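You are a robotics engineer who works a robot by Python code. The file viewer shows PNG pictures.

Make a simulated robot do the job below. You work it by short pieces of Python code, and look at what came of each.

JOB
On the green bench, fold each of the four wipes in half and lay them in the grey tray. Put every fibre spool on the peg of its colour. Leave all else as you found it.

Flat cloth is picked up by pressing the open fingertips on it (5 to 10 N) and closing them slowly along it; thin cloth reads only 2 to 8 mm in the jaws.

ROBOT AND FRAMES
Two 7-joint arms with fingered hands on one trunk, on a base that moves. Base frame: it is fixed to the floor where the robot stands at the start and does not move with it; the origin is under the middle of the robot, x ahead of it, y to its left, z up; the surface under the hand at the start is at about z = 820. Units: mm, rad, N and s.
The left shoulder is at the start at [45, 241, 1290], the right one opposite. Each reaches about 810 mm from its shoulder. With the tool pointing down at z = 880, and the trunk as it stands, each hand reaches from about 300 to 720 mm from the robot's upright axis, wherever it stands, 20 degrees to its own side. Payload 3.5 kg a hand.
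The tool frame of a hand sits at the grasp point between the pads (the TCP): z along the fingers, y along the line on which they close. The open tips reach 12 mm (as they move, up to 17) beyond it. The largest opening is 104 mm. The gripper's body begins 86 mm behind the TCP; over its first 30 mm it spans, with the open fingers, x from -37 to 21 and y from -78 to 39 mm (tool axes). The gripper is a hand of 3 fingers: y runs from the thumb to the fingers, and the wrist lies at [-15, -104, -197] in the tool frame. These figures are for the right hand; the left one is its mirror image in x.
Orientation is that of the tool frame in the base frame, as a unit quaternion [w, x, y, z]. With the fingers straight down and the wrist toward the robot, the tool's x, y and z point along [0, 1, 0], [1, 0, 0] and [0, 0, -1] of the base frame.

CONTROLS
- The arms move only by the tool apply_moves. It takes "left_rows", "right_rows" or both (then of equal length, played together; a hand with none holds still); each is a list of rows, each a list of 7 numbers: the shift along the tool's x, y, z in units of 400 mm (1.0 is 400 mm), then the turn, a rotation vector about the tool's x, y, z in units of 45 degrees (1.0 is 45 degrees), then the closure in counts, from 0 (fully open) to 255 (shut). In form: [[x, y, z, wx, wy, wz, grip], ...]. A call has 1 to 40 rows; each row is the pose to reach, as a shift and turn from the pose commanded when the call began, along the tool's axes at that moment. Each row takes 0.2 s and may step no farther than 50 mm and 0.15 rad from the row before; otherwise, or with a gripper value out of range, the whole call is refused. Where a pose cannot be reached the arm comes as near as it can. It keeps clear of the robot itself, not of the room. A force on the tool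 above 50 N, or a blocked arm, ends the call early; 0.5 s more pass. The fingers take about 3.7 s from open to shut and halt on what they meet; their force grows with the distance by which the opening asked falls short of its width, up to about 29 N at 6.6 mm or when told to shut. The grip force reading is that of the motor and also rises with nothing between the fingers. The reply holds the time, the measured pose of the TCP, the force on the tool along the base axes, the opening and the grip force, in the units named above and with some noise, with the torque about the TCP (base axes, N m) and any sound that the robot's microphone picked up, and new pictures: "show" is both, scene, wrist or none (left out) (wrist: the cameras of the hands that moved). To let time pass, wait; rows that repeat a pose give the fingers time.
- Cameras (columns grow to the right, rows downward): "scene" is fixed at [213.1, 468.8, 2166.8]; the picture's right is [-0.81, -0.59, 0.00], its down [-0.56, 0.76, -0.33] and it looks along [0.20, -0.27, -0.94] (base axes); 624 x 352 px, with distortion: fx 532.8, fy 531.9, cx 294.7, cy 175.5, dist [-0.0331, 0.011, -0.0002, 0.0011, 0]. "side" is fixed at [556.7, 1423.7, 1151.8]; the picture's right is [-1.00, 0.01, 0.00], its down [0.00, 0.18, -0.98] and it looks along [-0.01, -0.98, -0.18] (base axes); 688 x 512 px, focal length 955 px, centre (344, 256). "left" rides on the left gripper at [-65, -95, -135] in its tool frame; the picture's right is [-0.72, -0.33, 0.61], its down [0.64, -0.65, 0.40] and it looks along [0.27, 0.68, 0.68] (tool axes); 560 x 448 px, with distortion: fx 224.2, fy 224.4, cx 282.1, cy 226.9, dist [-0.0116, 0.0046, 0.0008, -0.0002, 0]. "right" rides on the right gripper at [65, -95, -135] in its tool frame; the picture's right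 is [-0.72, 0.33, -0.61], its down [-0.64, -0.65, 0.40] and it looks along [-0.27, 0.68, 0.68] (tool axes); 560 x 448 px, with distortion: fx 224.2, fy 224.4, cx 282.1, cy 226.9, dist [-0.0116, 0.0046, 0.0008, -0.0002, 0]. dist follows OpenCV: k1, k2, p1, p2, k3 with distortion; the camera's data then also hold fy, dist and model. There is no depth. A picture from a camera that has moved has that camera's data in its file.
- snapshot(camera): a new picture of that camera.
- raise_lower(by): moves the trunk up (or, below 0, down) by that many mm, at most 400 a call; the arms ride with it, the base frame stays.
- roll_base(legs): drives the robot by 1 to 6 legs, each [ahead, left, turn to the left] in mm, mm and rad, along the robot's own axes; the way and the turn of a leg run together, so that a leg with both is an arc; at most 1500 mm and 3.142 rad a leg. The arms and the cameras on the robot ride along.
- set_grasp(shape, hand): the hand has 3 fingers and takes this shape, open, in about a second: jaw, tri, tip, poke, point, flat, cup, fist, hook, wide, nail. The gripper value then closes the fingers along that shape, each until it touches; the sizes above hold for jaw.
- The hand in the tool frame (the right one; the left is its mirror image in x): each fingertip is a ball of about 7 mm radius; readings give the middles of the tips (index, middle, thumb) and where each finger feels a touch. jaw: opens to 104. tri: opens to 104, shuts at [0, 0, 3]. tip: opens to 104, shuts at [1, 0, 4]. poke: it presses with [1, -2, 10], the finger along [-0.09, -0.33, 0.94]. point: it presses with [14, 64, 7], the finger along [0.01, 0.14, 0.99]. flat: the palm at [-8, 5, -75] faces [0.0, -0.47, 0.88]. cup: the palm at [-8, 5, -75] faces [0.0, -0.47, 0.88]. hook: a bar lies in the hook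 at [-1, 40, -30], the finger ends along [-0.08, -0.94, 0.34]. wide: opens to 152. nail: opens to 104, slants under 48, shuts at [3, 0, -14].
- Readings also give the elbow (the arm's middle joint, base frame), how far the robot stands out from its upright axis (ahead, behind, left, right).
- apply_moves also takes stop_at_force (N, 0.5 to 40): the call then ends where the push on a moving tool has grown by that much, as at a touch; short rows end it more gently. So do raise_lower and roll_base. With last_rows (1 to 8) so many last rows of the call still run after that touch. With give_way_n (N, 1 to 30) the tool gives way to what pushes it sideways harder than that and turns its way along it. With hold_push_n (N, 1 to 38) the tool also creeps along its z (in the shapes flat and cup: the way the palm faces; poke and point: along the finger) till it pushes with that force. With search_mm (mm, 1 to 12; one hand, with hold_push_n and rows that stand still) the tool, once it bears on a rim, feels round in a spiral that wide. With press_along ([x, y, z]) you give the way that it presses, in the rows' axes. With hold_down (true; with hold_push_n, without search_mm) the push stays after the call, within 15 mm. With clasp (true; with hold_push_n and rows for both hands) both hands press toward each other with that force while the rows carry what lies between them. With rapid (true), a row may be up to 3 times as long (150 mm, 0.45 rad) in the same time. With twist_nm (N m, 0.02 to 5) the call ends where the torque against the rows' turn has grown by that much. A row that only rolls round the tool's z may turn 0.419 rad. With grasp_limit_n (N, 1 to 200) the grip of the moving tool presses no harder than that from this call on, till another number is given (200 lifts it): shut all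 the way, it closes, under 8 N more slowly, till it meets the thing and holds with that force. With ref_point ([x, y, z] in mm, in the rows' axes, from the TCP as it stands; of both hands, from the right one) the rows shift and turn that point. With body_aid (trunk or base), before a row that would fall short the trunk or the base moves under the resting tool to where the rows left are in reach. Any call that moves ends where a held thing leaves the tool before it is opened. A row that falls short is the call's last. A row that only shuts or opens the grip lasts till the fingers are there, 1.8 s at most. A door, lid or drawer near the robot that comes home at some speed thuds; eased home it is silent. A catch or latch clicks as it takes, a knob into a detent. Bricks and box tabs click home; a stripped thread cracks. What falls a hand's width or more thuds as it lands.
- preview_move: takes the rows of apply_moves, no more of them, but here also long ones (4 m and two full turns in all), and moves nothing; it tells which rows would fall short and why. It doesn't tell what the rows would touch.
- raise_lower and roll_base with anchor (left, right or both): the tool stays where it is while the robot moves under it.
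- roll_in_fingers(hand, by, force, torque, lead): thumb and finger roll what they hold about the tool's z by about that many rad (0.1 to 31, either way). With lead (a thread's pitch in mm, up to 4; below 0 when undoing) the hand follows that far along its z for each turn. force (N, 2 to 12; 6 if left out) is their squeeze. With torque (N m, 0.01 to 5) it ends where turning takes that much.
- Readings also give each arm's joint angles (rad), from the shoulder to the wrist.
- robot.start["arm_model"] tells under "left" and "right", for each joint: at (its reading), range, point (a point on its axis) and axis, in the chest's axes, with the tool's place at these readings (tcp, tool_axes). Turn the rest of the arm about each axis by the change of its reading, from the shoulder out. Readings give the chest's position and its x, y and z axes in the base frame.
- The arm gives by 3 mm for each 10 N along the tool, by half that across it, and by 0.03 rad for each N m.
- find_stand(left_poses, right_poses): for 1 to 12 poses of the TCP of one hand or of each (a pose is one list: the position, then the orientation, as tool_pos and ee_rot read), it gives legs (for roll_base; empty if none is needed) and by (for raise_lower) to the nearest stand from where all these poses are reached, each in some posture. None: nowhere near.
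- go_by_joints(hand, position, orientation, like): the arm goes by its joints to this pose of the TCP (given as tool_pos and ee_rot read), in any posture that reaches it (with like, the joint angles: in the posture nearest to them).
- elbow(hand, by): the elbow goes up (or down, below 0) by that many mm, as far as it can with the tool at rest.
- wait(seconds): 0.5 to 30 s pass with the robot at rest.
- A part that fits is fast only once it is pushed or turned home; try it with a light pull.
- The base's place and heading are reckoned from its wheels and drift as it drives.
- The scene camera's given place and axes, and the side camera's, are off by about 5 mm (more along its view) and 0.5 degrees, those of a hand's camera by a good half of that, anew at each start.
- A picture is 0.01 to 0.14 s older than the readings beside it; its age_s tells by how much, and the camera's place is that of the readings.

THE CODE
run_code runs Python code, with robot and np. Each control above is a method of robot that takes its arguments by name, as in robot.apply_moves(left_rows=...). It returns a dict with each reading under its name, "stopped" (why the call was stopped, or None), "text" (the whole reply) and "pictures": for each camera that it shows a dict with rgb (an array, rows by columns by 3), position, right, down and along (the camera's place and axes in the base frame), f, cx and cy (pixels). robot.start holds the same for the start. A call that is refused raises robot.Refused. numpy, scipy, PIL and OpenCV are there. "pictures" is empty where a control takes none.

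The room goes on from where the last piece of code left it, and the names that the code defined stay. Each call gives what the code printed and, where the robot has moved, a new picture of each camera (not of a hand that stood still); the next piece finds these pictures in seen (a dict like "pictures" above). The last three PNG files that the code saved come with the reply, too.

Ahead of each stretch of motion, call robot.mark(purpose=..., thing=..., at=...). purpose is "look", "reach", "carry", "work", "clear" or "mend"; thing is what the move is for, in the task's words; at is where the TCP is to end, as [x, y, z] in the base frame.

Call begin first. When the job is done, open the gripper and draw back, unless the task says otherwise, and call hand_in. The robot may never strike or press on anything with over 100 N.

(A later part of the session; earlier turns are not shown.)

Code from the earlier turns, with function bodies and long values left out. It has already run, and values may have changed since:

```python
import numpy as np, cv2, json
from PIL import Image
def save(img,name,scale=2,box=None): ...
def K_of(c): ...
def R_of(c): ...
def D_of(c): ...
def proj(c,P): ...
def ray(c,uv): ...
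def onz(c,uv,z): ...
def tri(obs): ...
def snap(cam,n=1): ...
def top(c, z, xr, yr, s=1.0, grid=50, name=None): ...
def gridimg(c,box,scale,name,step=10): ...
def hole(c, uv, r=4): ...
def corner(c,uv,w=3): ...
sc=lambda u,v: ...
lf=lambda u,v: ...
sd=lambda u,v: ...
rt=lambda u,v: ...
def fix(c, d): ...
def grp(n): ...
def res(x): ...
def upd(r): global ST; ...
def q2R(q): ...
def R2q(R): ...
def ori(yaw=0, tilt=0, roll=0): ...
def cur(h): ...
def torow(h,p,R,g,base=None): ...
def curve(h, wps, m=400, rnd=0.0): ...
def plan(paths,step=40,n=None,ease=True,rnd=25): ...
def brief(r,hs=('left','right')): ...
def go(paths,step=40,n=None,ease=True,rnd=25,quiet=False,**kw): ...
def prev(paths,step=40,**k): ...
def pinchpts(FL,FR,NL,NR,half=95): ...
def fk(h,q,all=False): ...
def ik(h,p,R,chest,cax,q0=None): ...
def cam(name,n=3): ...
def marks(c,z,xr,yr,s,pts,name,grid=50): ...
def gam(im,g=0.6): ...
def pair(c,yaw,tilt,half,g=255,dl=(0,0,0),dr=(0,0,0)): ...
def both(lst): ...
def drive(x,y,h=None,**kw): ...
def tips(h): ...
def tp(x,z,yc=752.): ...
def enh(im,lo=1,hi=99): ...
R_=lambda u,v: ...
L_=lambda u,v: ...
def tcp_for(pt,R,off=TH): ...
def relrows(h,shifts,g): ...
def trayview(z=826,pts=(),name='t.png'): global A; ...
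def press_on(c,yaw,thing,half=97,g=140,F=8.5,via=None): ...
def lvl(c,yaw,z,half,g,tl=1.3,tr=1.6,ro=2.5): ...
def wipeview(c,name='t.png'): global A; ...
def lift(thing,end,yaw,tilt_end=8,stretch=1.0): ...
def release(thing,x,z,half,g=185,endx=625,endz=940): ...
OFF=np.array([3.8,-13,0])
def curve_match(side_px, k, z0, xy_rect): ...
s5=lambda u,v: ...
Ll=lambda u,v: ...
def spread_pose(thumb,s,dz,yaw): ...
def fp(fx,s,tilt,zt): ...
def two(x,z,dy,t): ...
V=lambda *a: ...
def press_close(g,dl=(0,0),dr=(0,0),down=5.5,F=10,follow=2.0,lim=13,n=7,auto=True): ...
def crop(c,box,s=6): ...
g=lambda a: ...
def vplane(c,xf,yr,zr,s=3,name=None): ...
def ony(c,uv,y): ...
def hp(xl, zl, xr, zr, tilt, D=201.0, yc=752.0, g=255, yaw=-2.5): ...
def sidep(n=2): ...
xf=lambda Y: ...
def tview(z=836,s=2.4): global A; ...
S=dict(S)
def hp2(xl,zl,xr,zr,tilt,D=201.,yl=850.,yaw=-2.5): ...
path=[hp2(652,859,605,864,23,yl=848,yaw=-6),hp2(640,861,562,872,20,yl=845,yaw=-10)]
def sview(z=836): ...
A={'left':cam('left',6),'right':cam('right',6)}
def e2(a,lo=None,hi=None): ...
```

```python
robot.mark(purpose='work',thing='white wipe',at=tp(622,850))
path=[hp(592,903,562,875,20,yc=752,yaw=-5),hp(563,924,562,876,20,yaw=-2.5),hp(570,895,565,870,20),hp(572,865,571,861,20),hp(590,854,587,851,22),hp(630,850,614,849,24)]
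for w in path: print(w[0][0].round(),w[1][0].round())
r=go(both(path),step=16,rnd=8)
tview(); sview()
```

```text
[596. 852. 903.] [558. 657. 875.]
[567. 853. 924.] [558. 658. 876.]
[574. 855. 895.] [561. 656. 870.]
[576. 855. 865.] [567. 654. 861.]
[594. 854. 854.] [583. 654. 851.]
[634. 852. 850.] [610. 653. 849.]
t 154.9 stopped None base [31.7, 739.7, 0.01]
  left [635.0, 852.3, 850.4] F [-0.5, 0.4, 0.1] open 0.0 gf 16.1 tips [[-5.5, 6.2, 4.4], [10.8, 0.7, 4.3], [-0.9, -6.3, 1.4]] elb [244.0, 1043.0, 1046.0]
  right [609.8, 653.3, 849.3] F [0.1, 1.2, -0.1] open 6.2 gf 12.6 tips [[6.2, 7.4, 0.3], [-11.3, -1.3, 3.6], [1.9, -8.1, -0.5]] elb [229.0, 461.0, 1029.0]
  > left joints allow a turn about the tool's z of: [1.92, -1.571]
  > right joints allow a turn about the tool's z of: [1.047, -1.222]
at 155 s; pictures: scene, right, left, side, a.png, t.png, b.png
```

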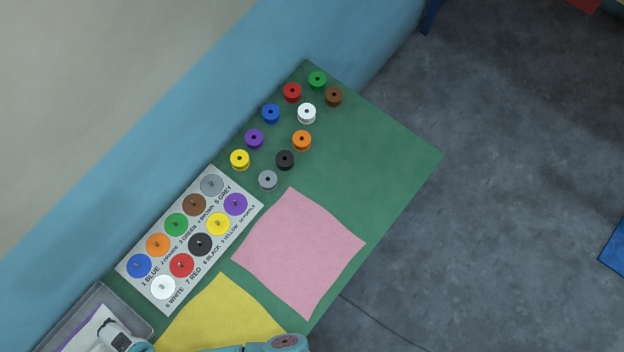

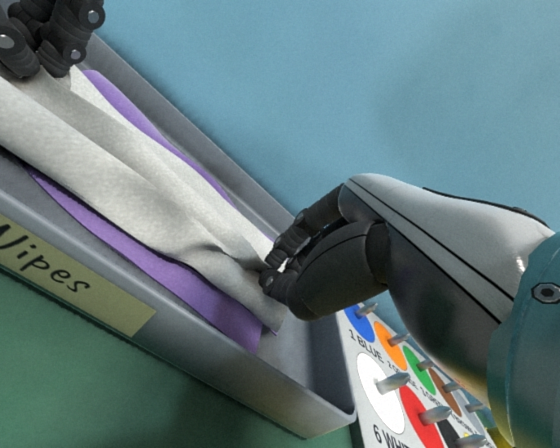

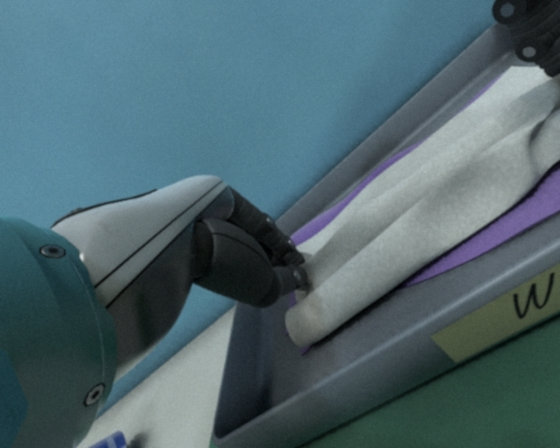

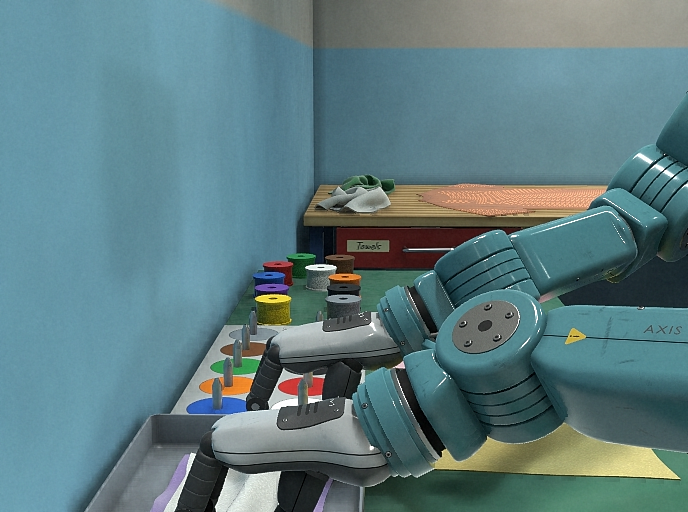

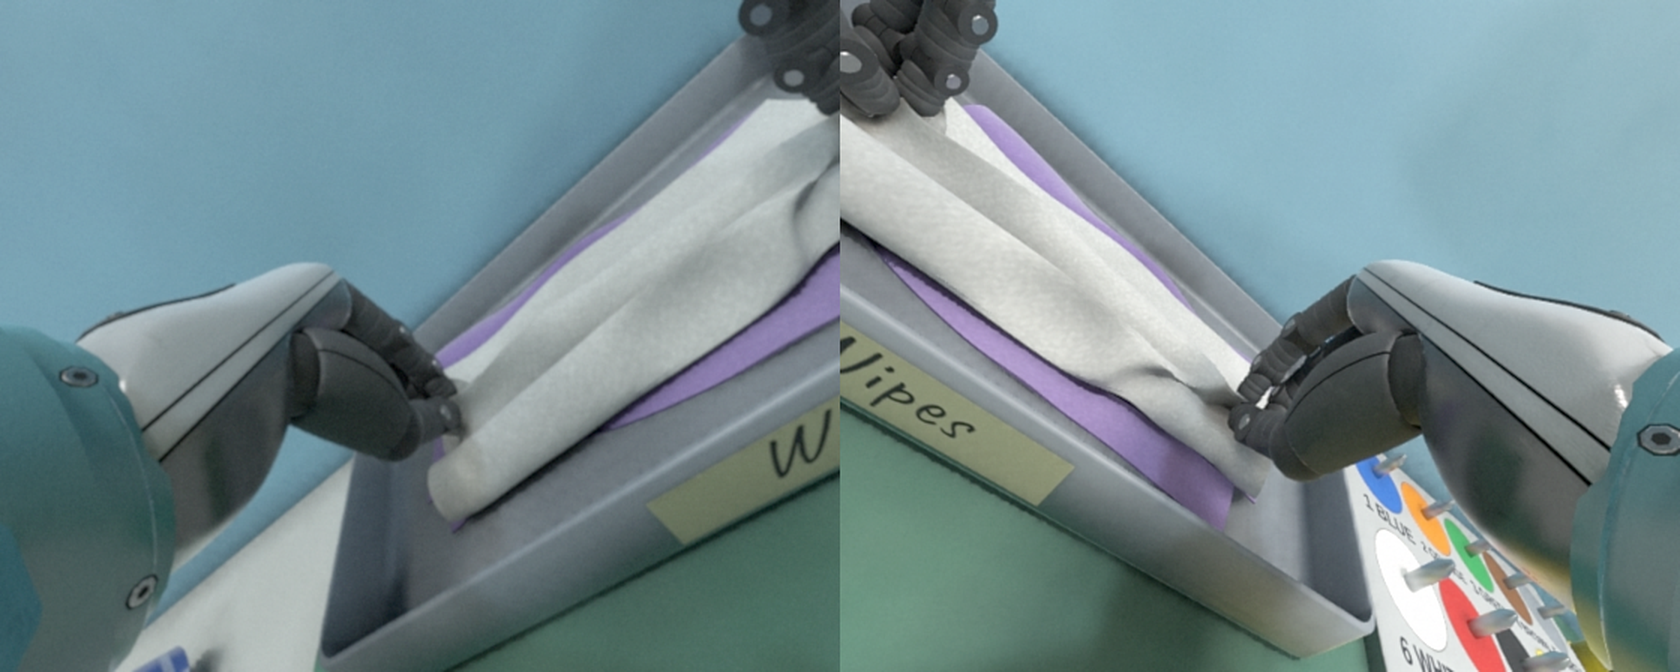

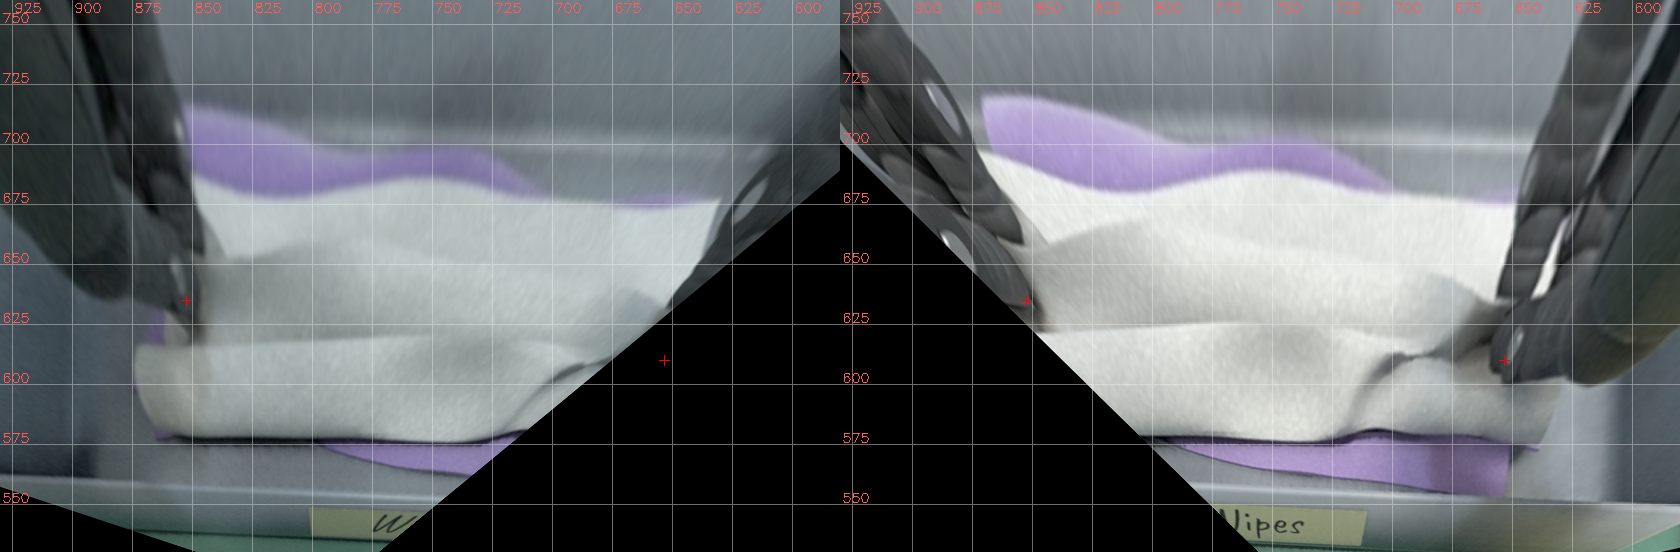

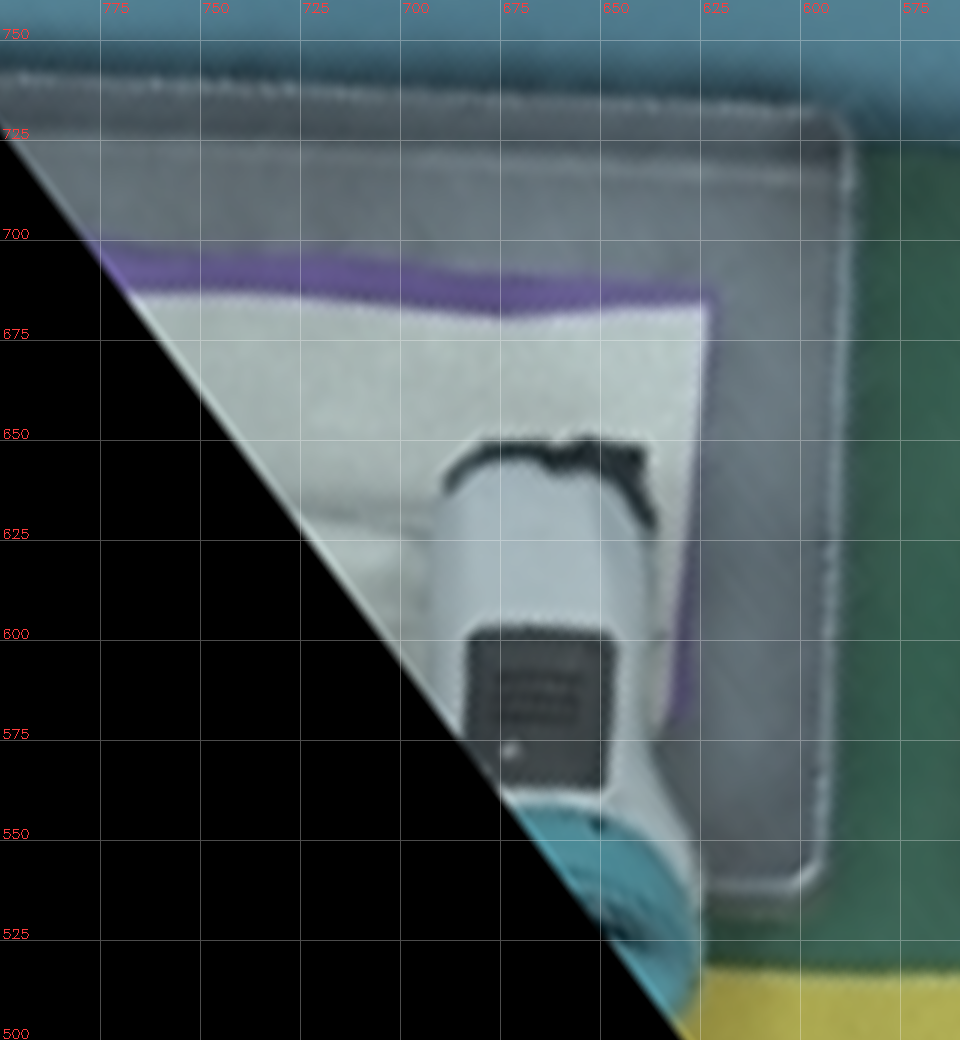

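```python
S=cam('scene',16); S=dict(S); S['position']=np.array(S['position'])+OFF
im=top(S,836,(560,720),(600,790),5,grid=0)
gr=im.astype(float).mean(2); lo,hi=np.percentile(gr[gr>130],[3,99.5])
Image.fromarray((np.clip((gr-lo)/(hi-lo),0,1)*255).astype(np.uint8)).save('c.png')
A={'left':cam('left',8),'right':cam('right',8)}
def eg(a,th=110):
    gr=a.astype(float).mean(2); lo,hi=np.percentile(gr[gr>th],[2,99.8]); return (np.clip((gr-lo)/(hi-lo),0,1)*255).astype(np.uint8)
Image.fromarray(eg(crop(A['right'],(0,40,300,340),4))).save('a.png')
Image.fromarray(eg(crop(A['left'],(270,50,560,350),4),90)).save('b.png')
```

```text
at 155 s; pictures: c.png, a.png, b.png
```

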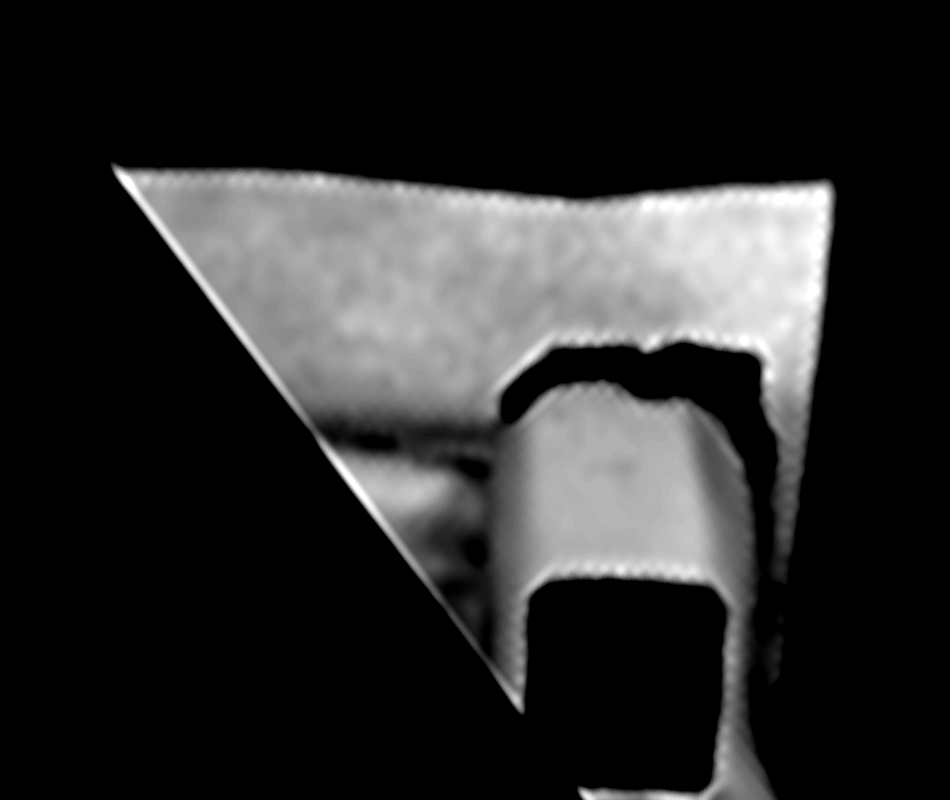

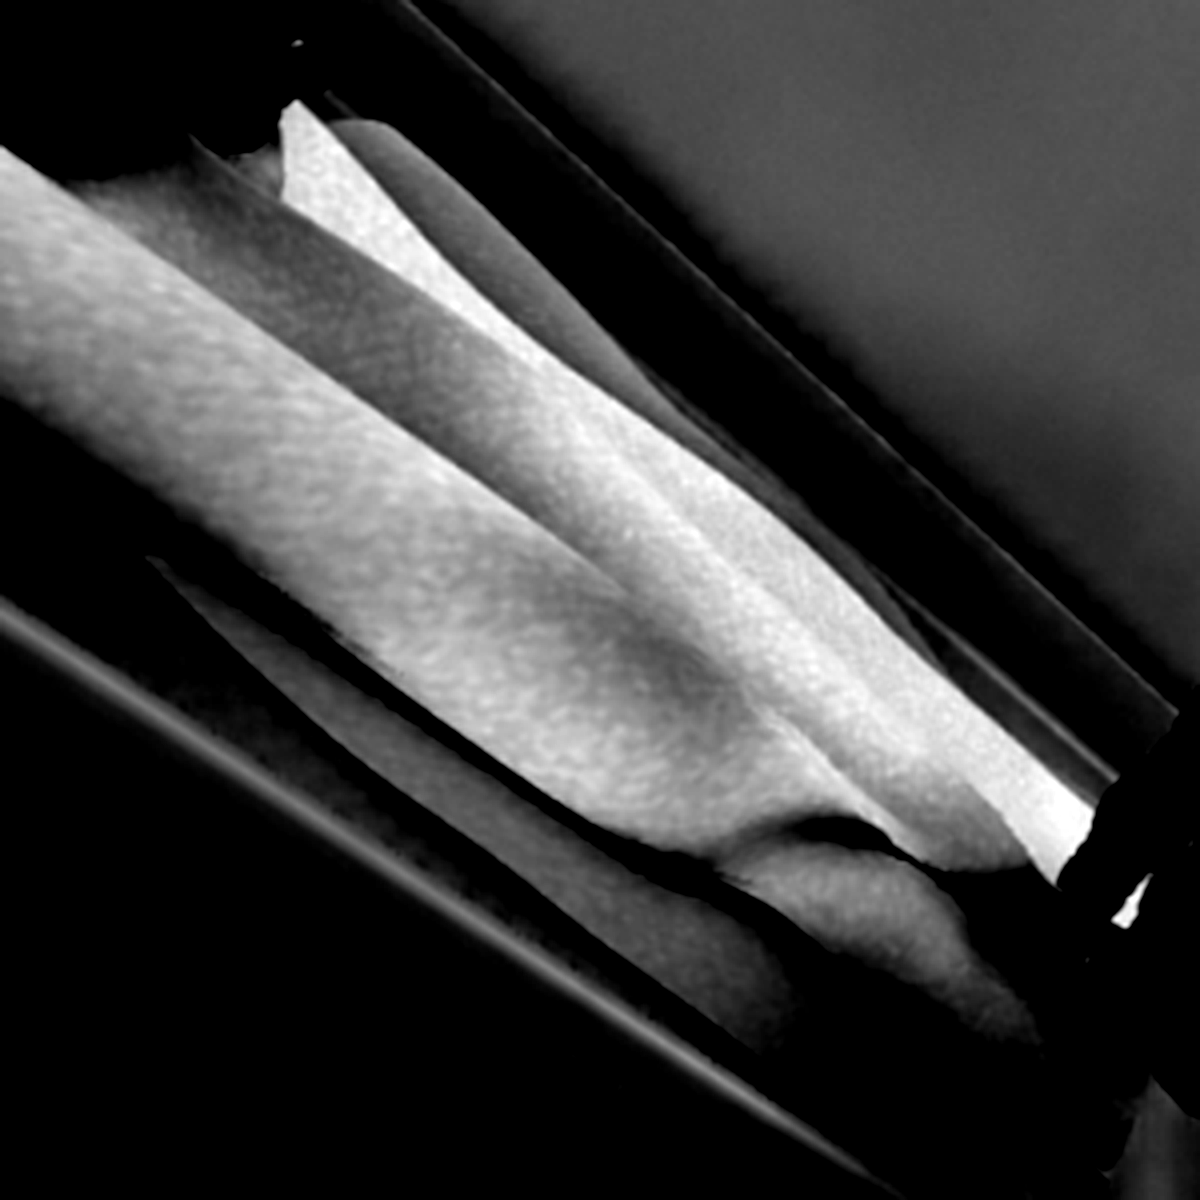

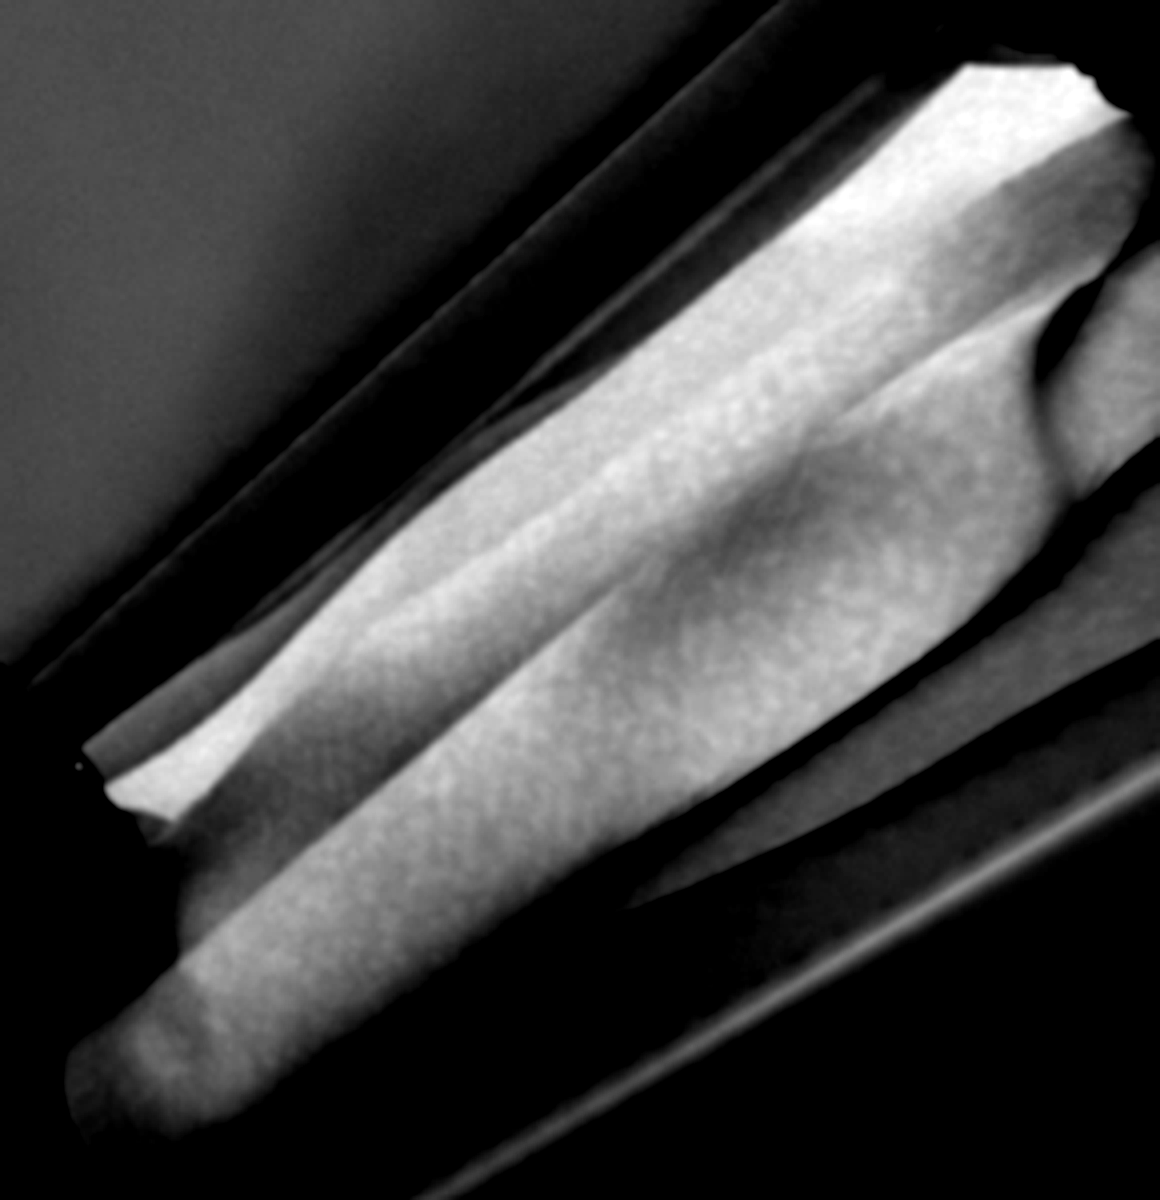

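```python
SD=sidep(12)
Image.fromarray(crop(SD,(130,400,370,512),6)).save('a.png')
Image.fromarray(eg(crop(SD,(130,400,370,512),6),150)).save('b.png')
for p in [(684,623,834),(660,623,834),(640,623,834),(680,700,834),(640,700,846),(577,640,834)]: print(p,((proj(SD,np.array([p]))[0]-[130,400])*6).round())
```

```text
(684, 623, 834) [368. 295.]
(660, 623, 834) [534. 294.]
(640, 623, 834) [673. 293.]
(680, 700, 834) [311. 519.]
(640, 700, 846) [614. 431.]
(577, 640, 834) [1106.  338.]
at 155 s; pictures: a.png, b.png
```

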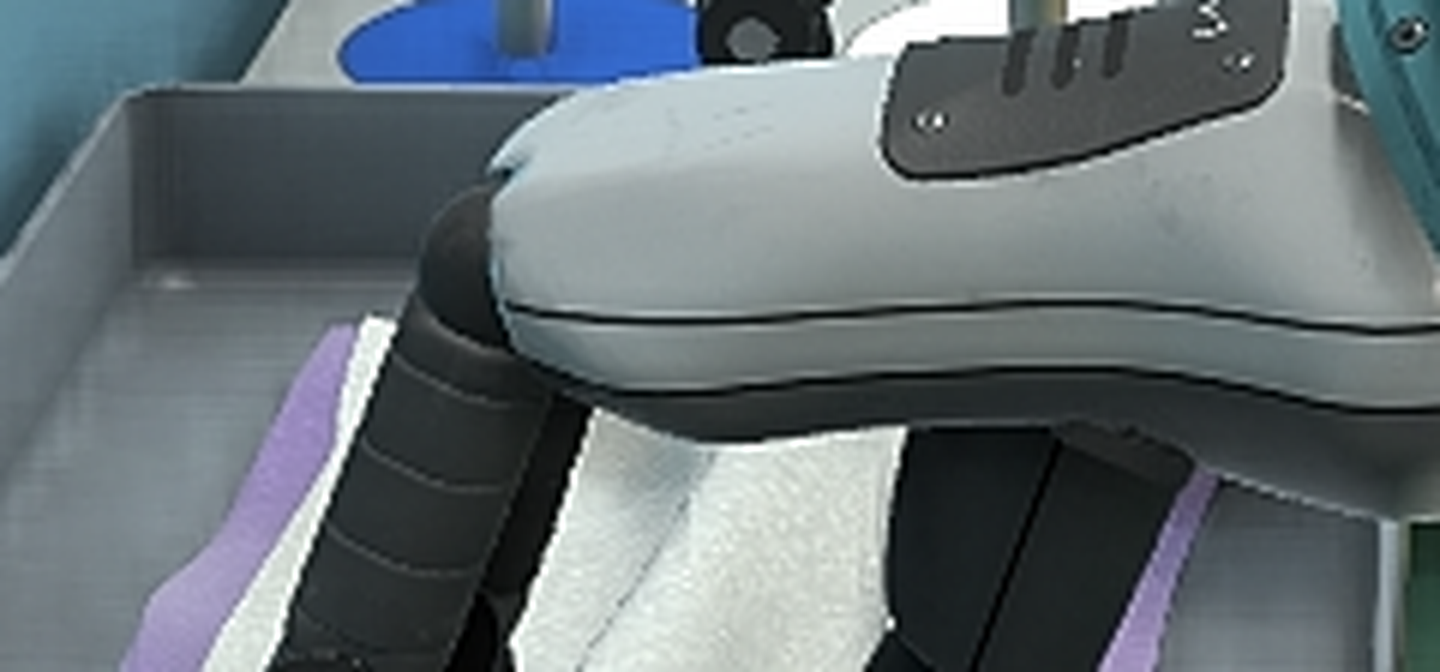

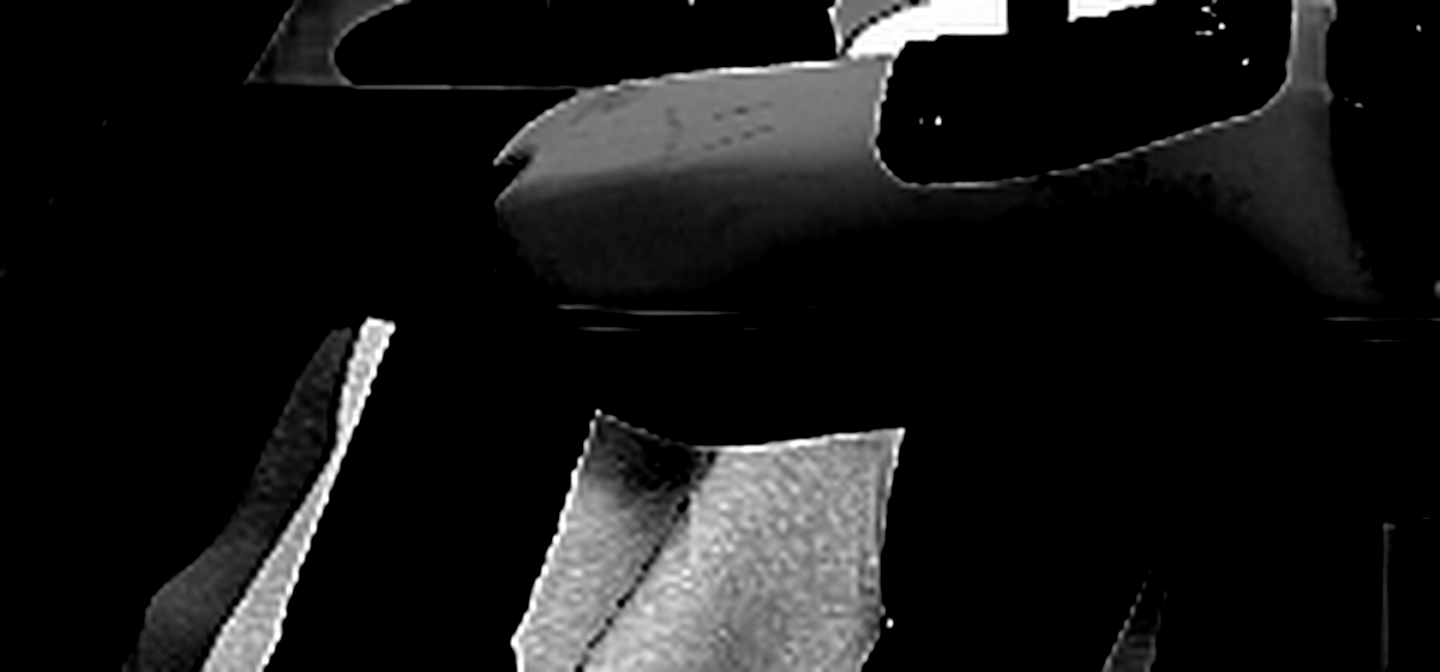

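```python
robot.mark(purpose='look',thing='white wipe',at=tp(626,851))
path=[hp(634,851,617,850,-2)]
prev(both(path),step=30)
r=go(both(path),step=30)
tview()
A={'left':cam('left',8),'right':cam('right',8)}
Image.fromarray(eg(crop(A['right'],(0,0,300,340),4))).save('a.png')
Image.fromarray(eg(crop(A['left'],(270,0,560,350),4),90)).save('b.png')
```

```text
8 rows: every row is in reach
left fingertips at the last pose, as now bent (base frame): [[644.0, 846.0, 847.0], [638.0, 863.0, 847.0], [632.0, 852.0, 849.0]]
right fingertips at the last pose, as now bent (base frame): [[620.0, 658.0, 848.0], [611.0, 642.0, 847.0], [605.0, 655.0, 850.0]]
t 156.9 stopped None base [31.7, 739.7, 0.01]
  left [638.0, 852.8, 851.3] F [-0.4, -0.5, 0.0] open 0.0 gf 15.8 tips [[-6.1, 7.0, 4.3], [10.8, 0.7, 4.3], [-1.1, -6.5, 0.4]] elb [306.0, 1016.0, 1096.0]
  right [612.5, 652.6, 850.1] F [-0.3, 0.3, 0.3] open 6.2 gf 13.1 tips [[6.2, 7.4, 0.3], [-10.6, -1.7, 3.0], [3.1, -8.5, 0.5]] elb [287.0, 480.0, 1069.0]
  > left joints allow a turn about the tool's z of: [0.873, -0.873]
  > right joints allow a turn about the tool's z of: [0.873, -1.222]
at 157 s; pictures: scene, right, left, side, t.png, a.png, b.png
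```

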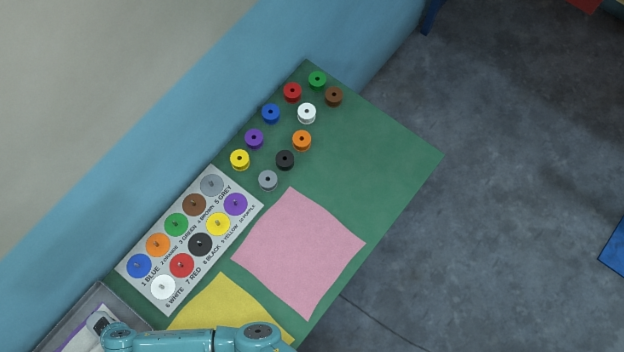

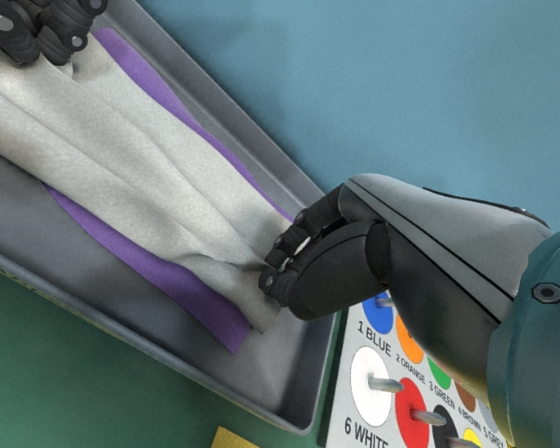

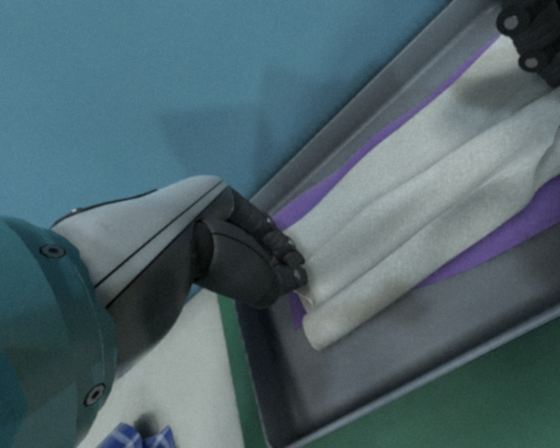

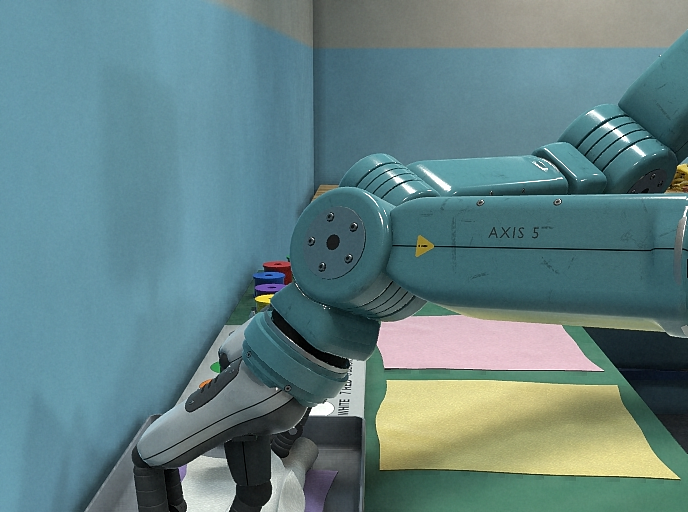

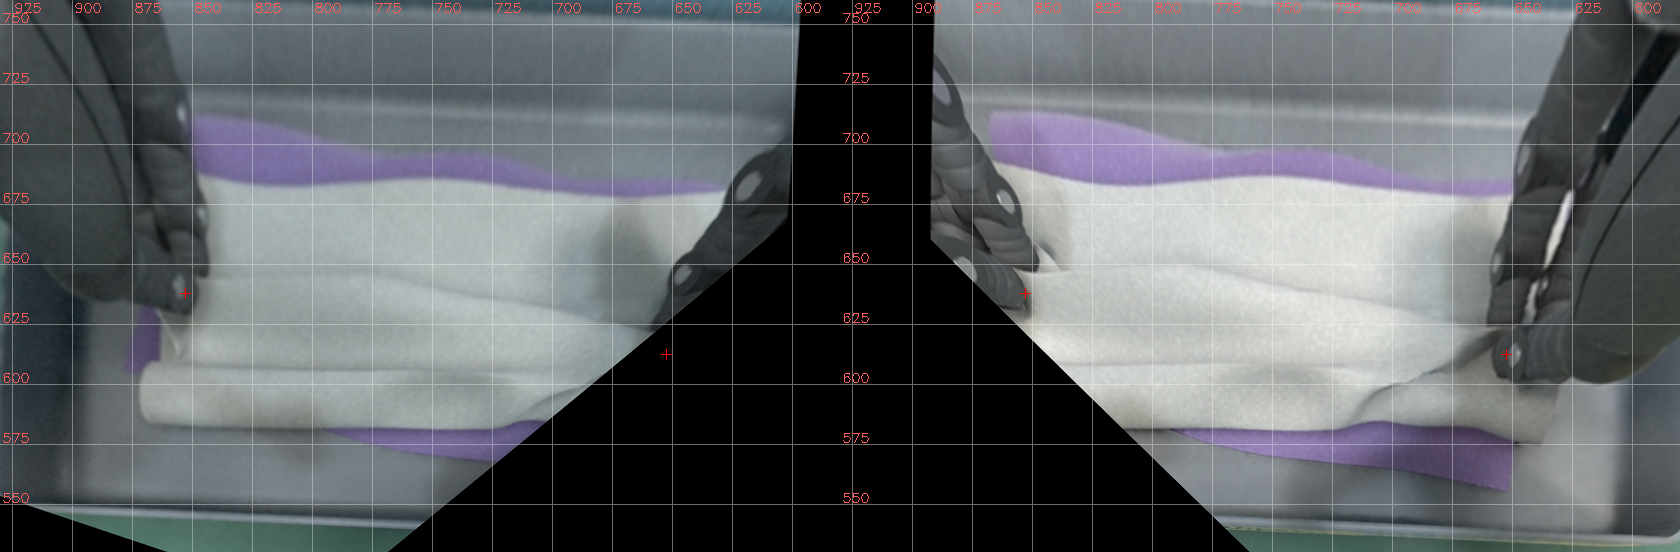

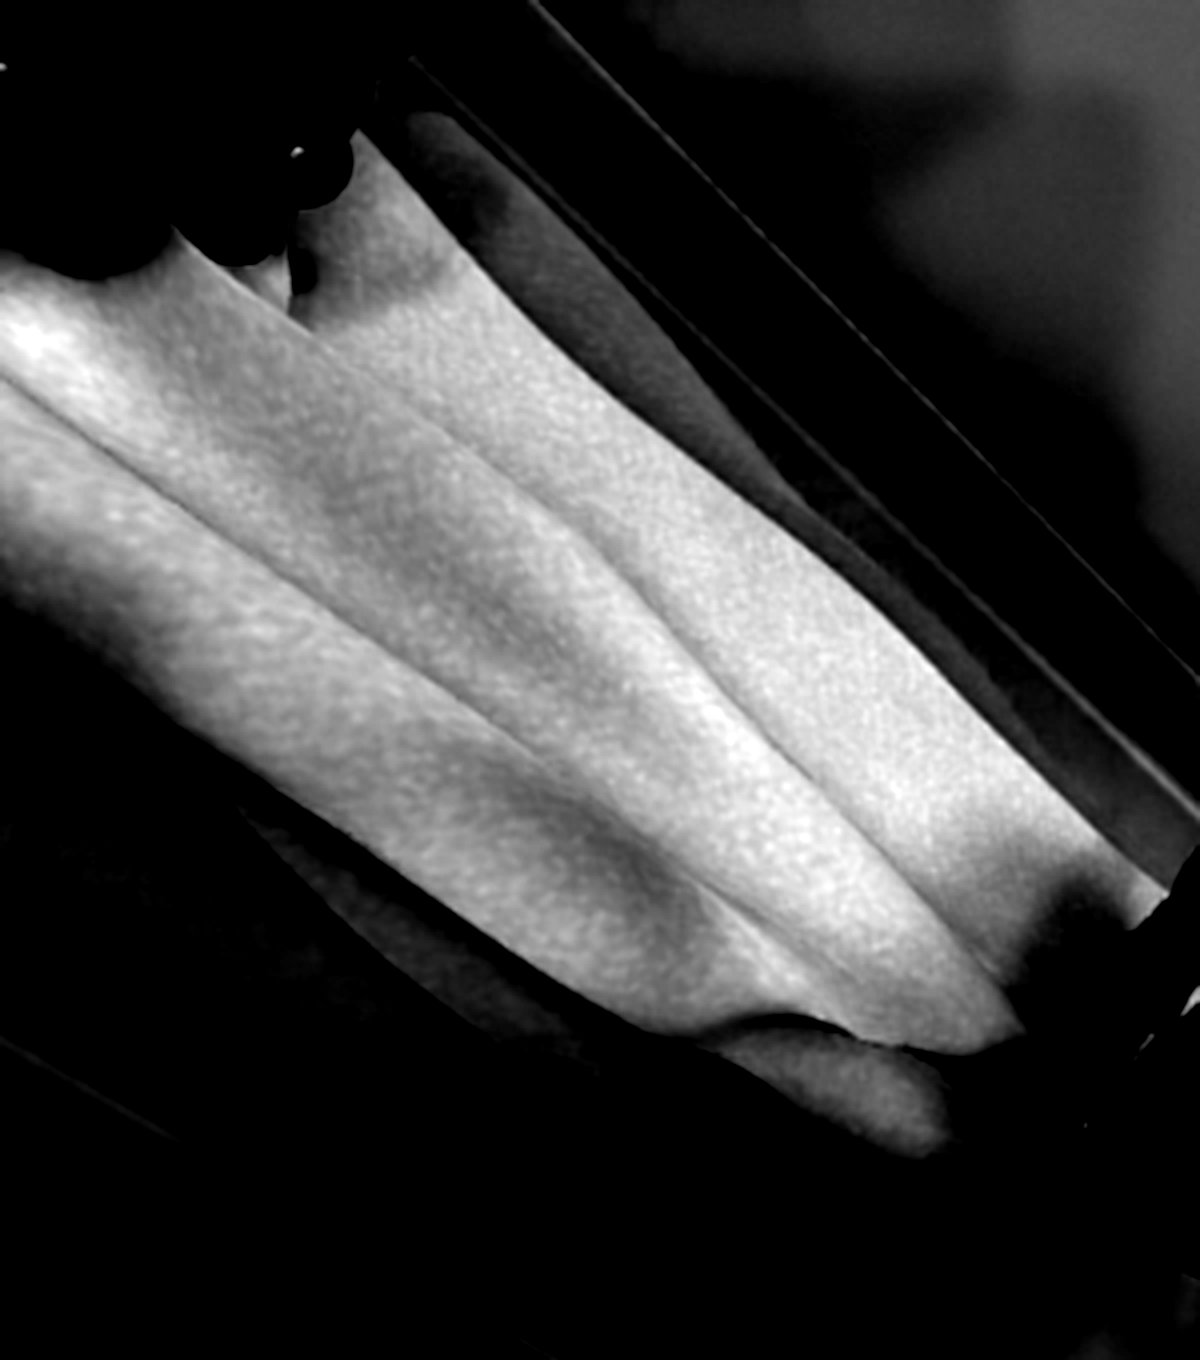

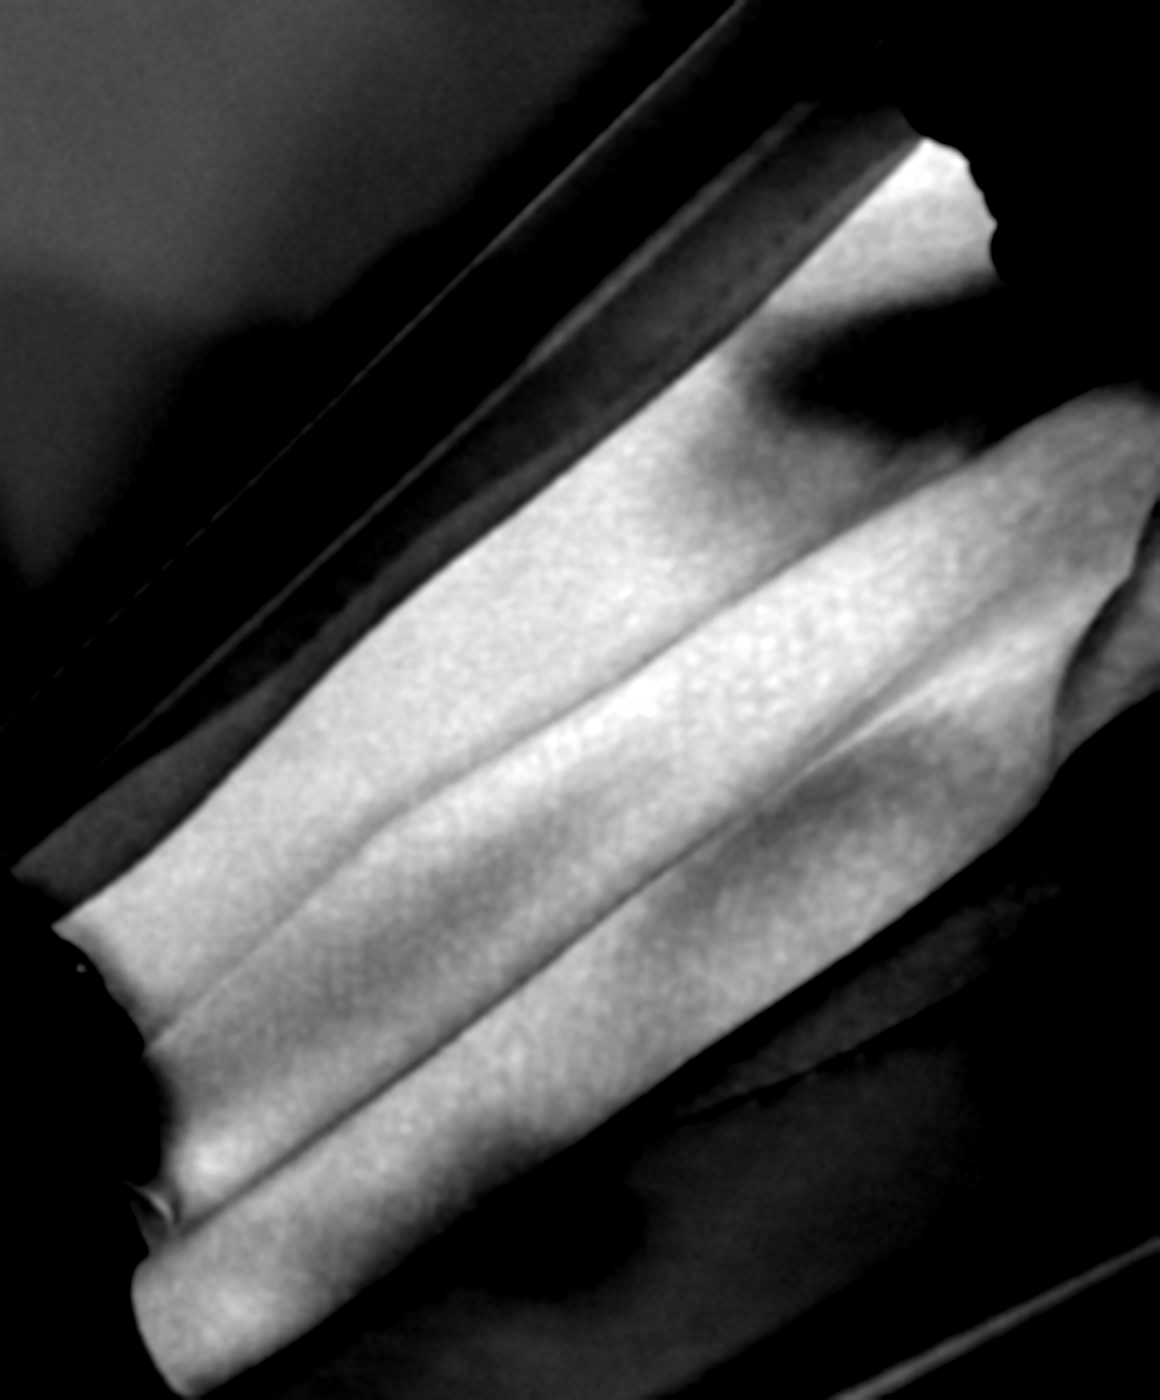

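```python
robot.mark(purpose='mend',thing='white wipe',at=tp(638,853))
path=[hp(644,873,614,886,3),hp(662,891,627,915,6),hp(661,882,625,904,6),hp(650,864,622,876,5),hp(645,853,628,854,3)]
r=go(both(path),step=13,rnd=6)
tview()
A={'left':cam('left',8),'right':cam('right',8)}
Image.fromarray(eg(crop(A['right'],(0,0,300,360),3))).save('a.png')
Image.fromarray(eg(crop(A['left'],(270,0,560,360),3),90)).save('b.png')
```

```text
t 160.2 stopped None base [31.7, 739.7, 0.01]
  left [649.6, 851.1, 852.8] F [0.4, -0.3, 0.1] open 0.0 gf 15.9 tips [[-4.2, 6.6, 4.4], [10.8, 0.7, 4.3], [-1.1, -6.5, 0.4]] elb [302.0, 1019.0, 1093.0]
  right [624.3, 652.6, 853.5] F [0.0, 1.1, 0.5] open 6.2 gf 12.8 tips [[6.2, 7.4, 0.3], [-10.6, -1.7, 3.0], [3.1, -8.5, 0.5]] elb [283.0, 477.0, 1067.0]
  > left joints allow a turn about the tool's z of: [0.873, -0.873]
  > right joints allow a turn about the tool's z of: [1.047, -1.396]
at 160 s; pictures: scene, right, left, side, t.png, a.png, b.png
```

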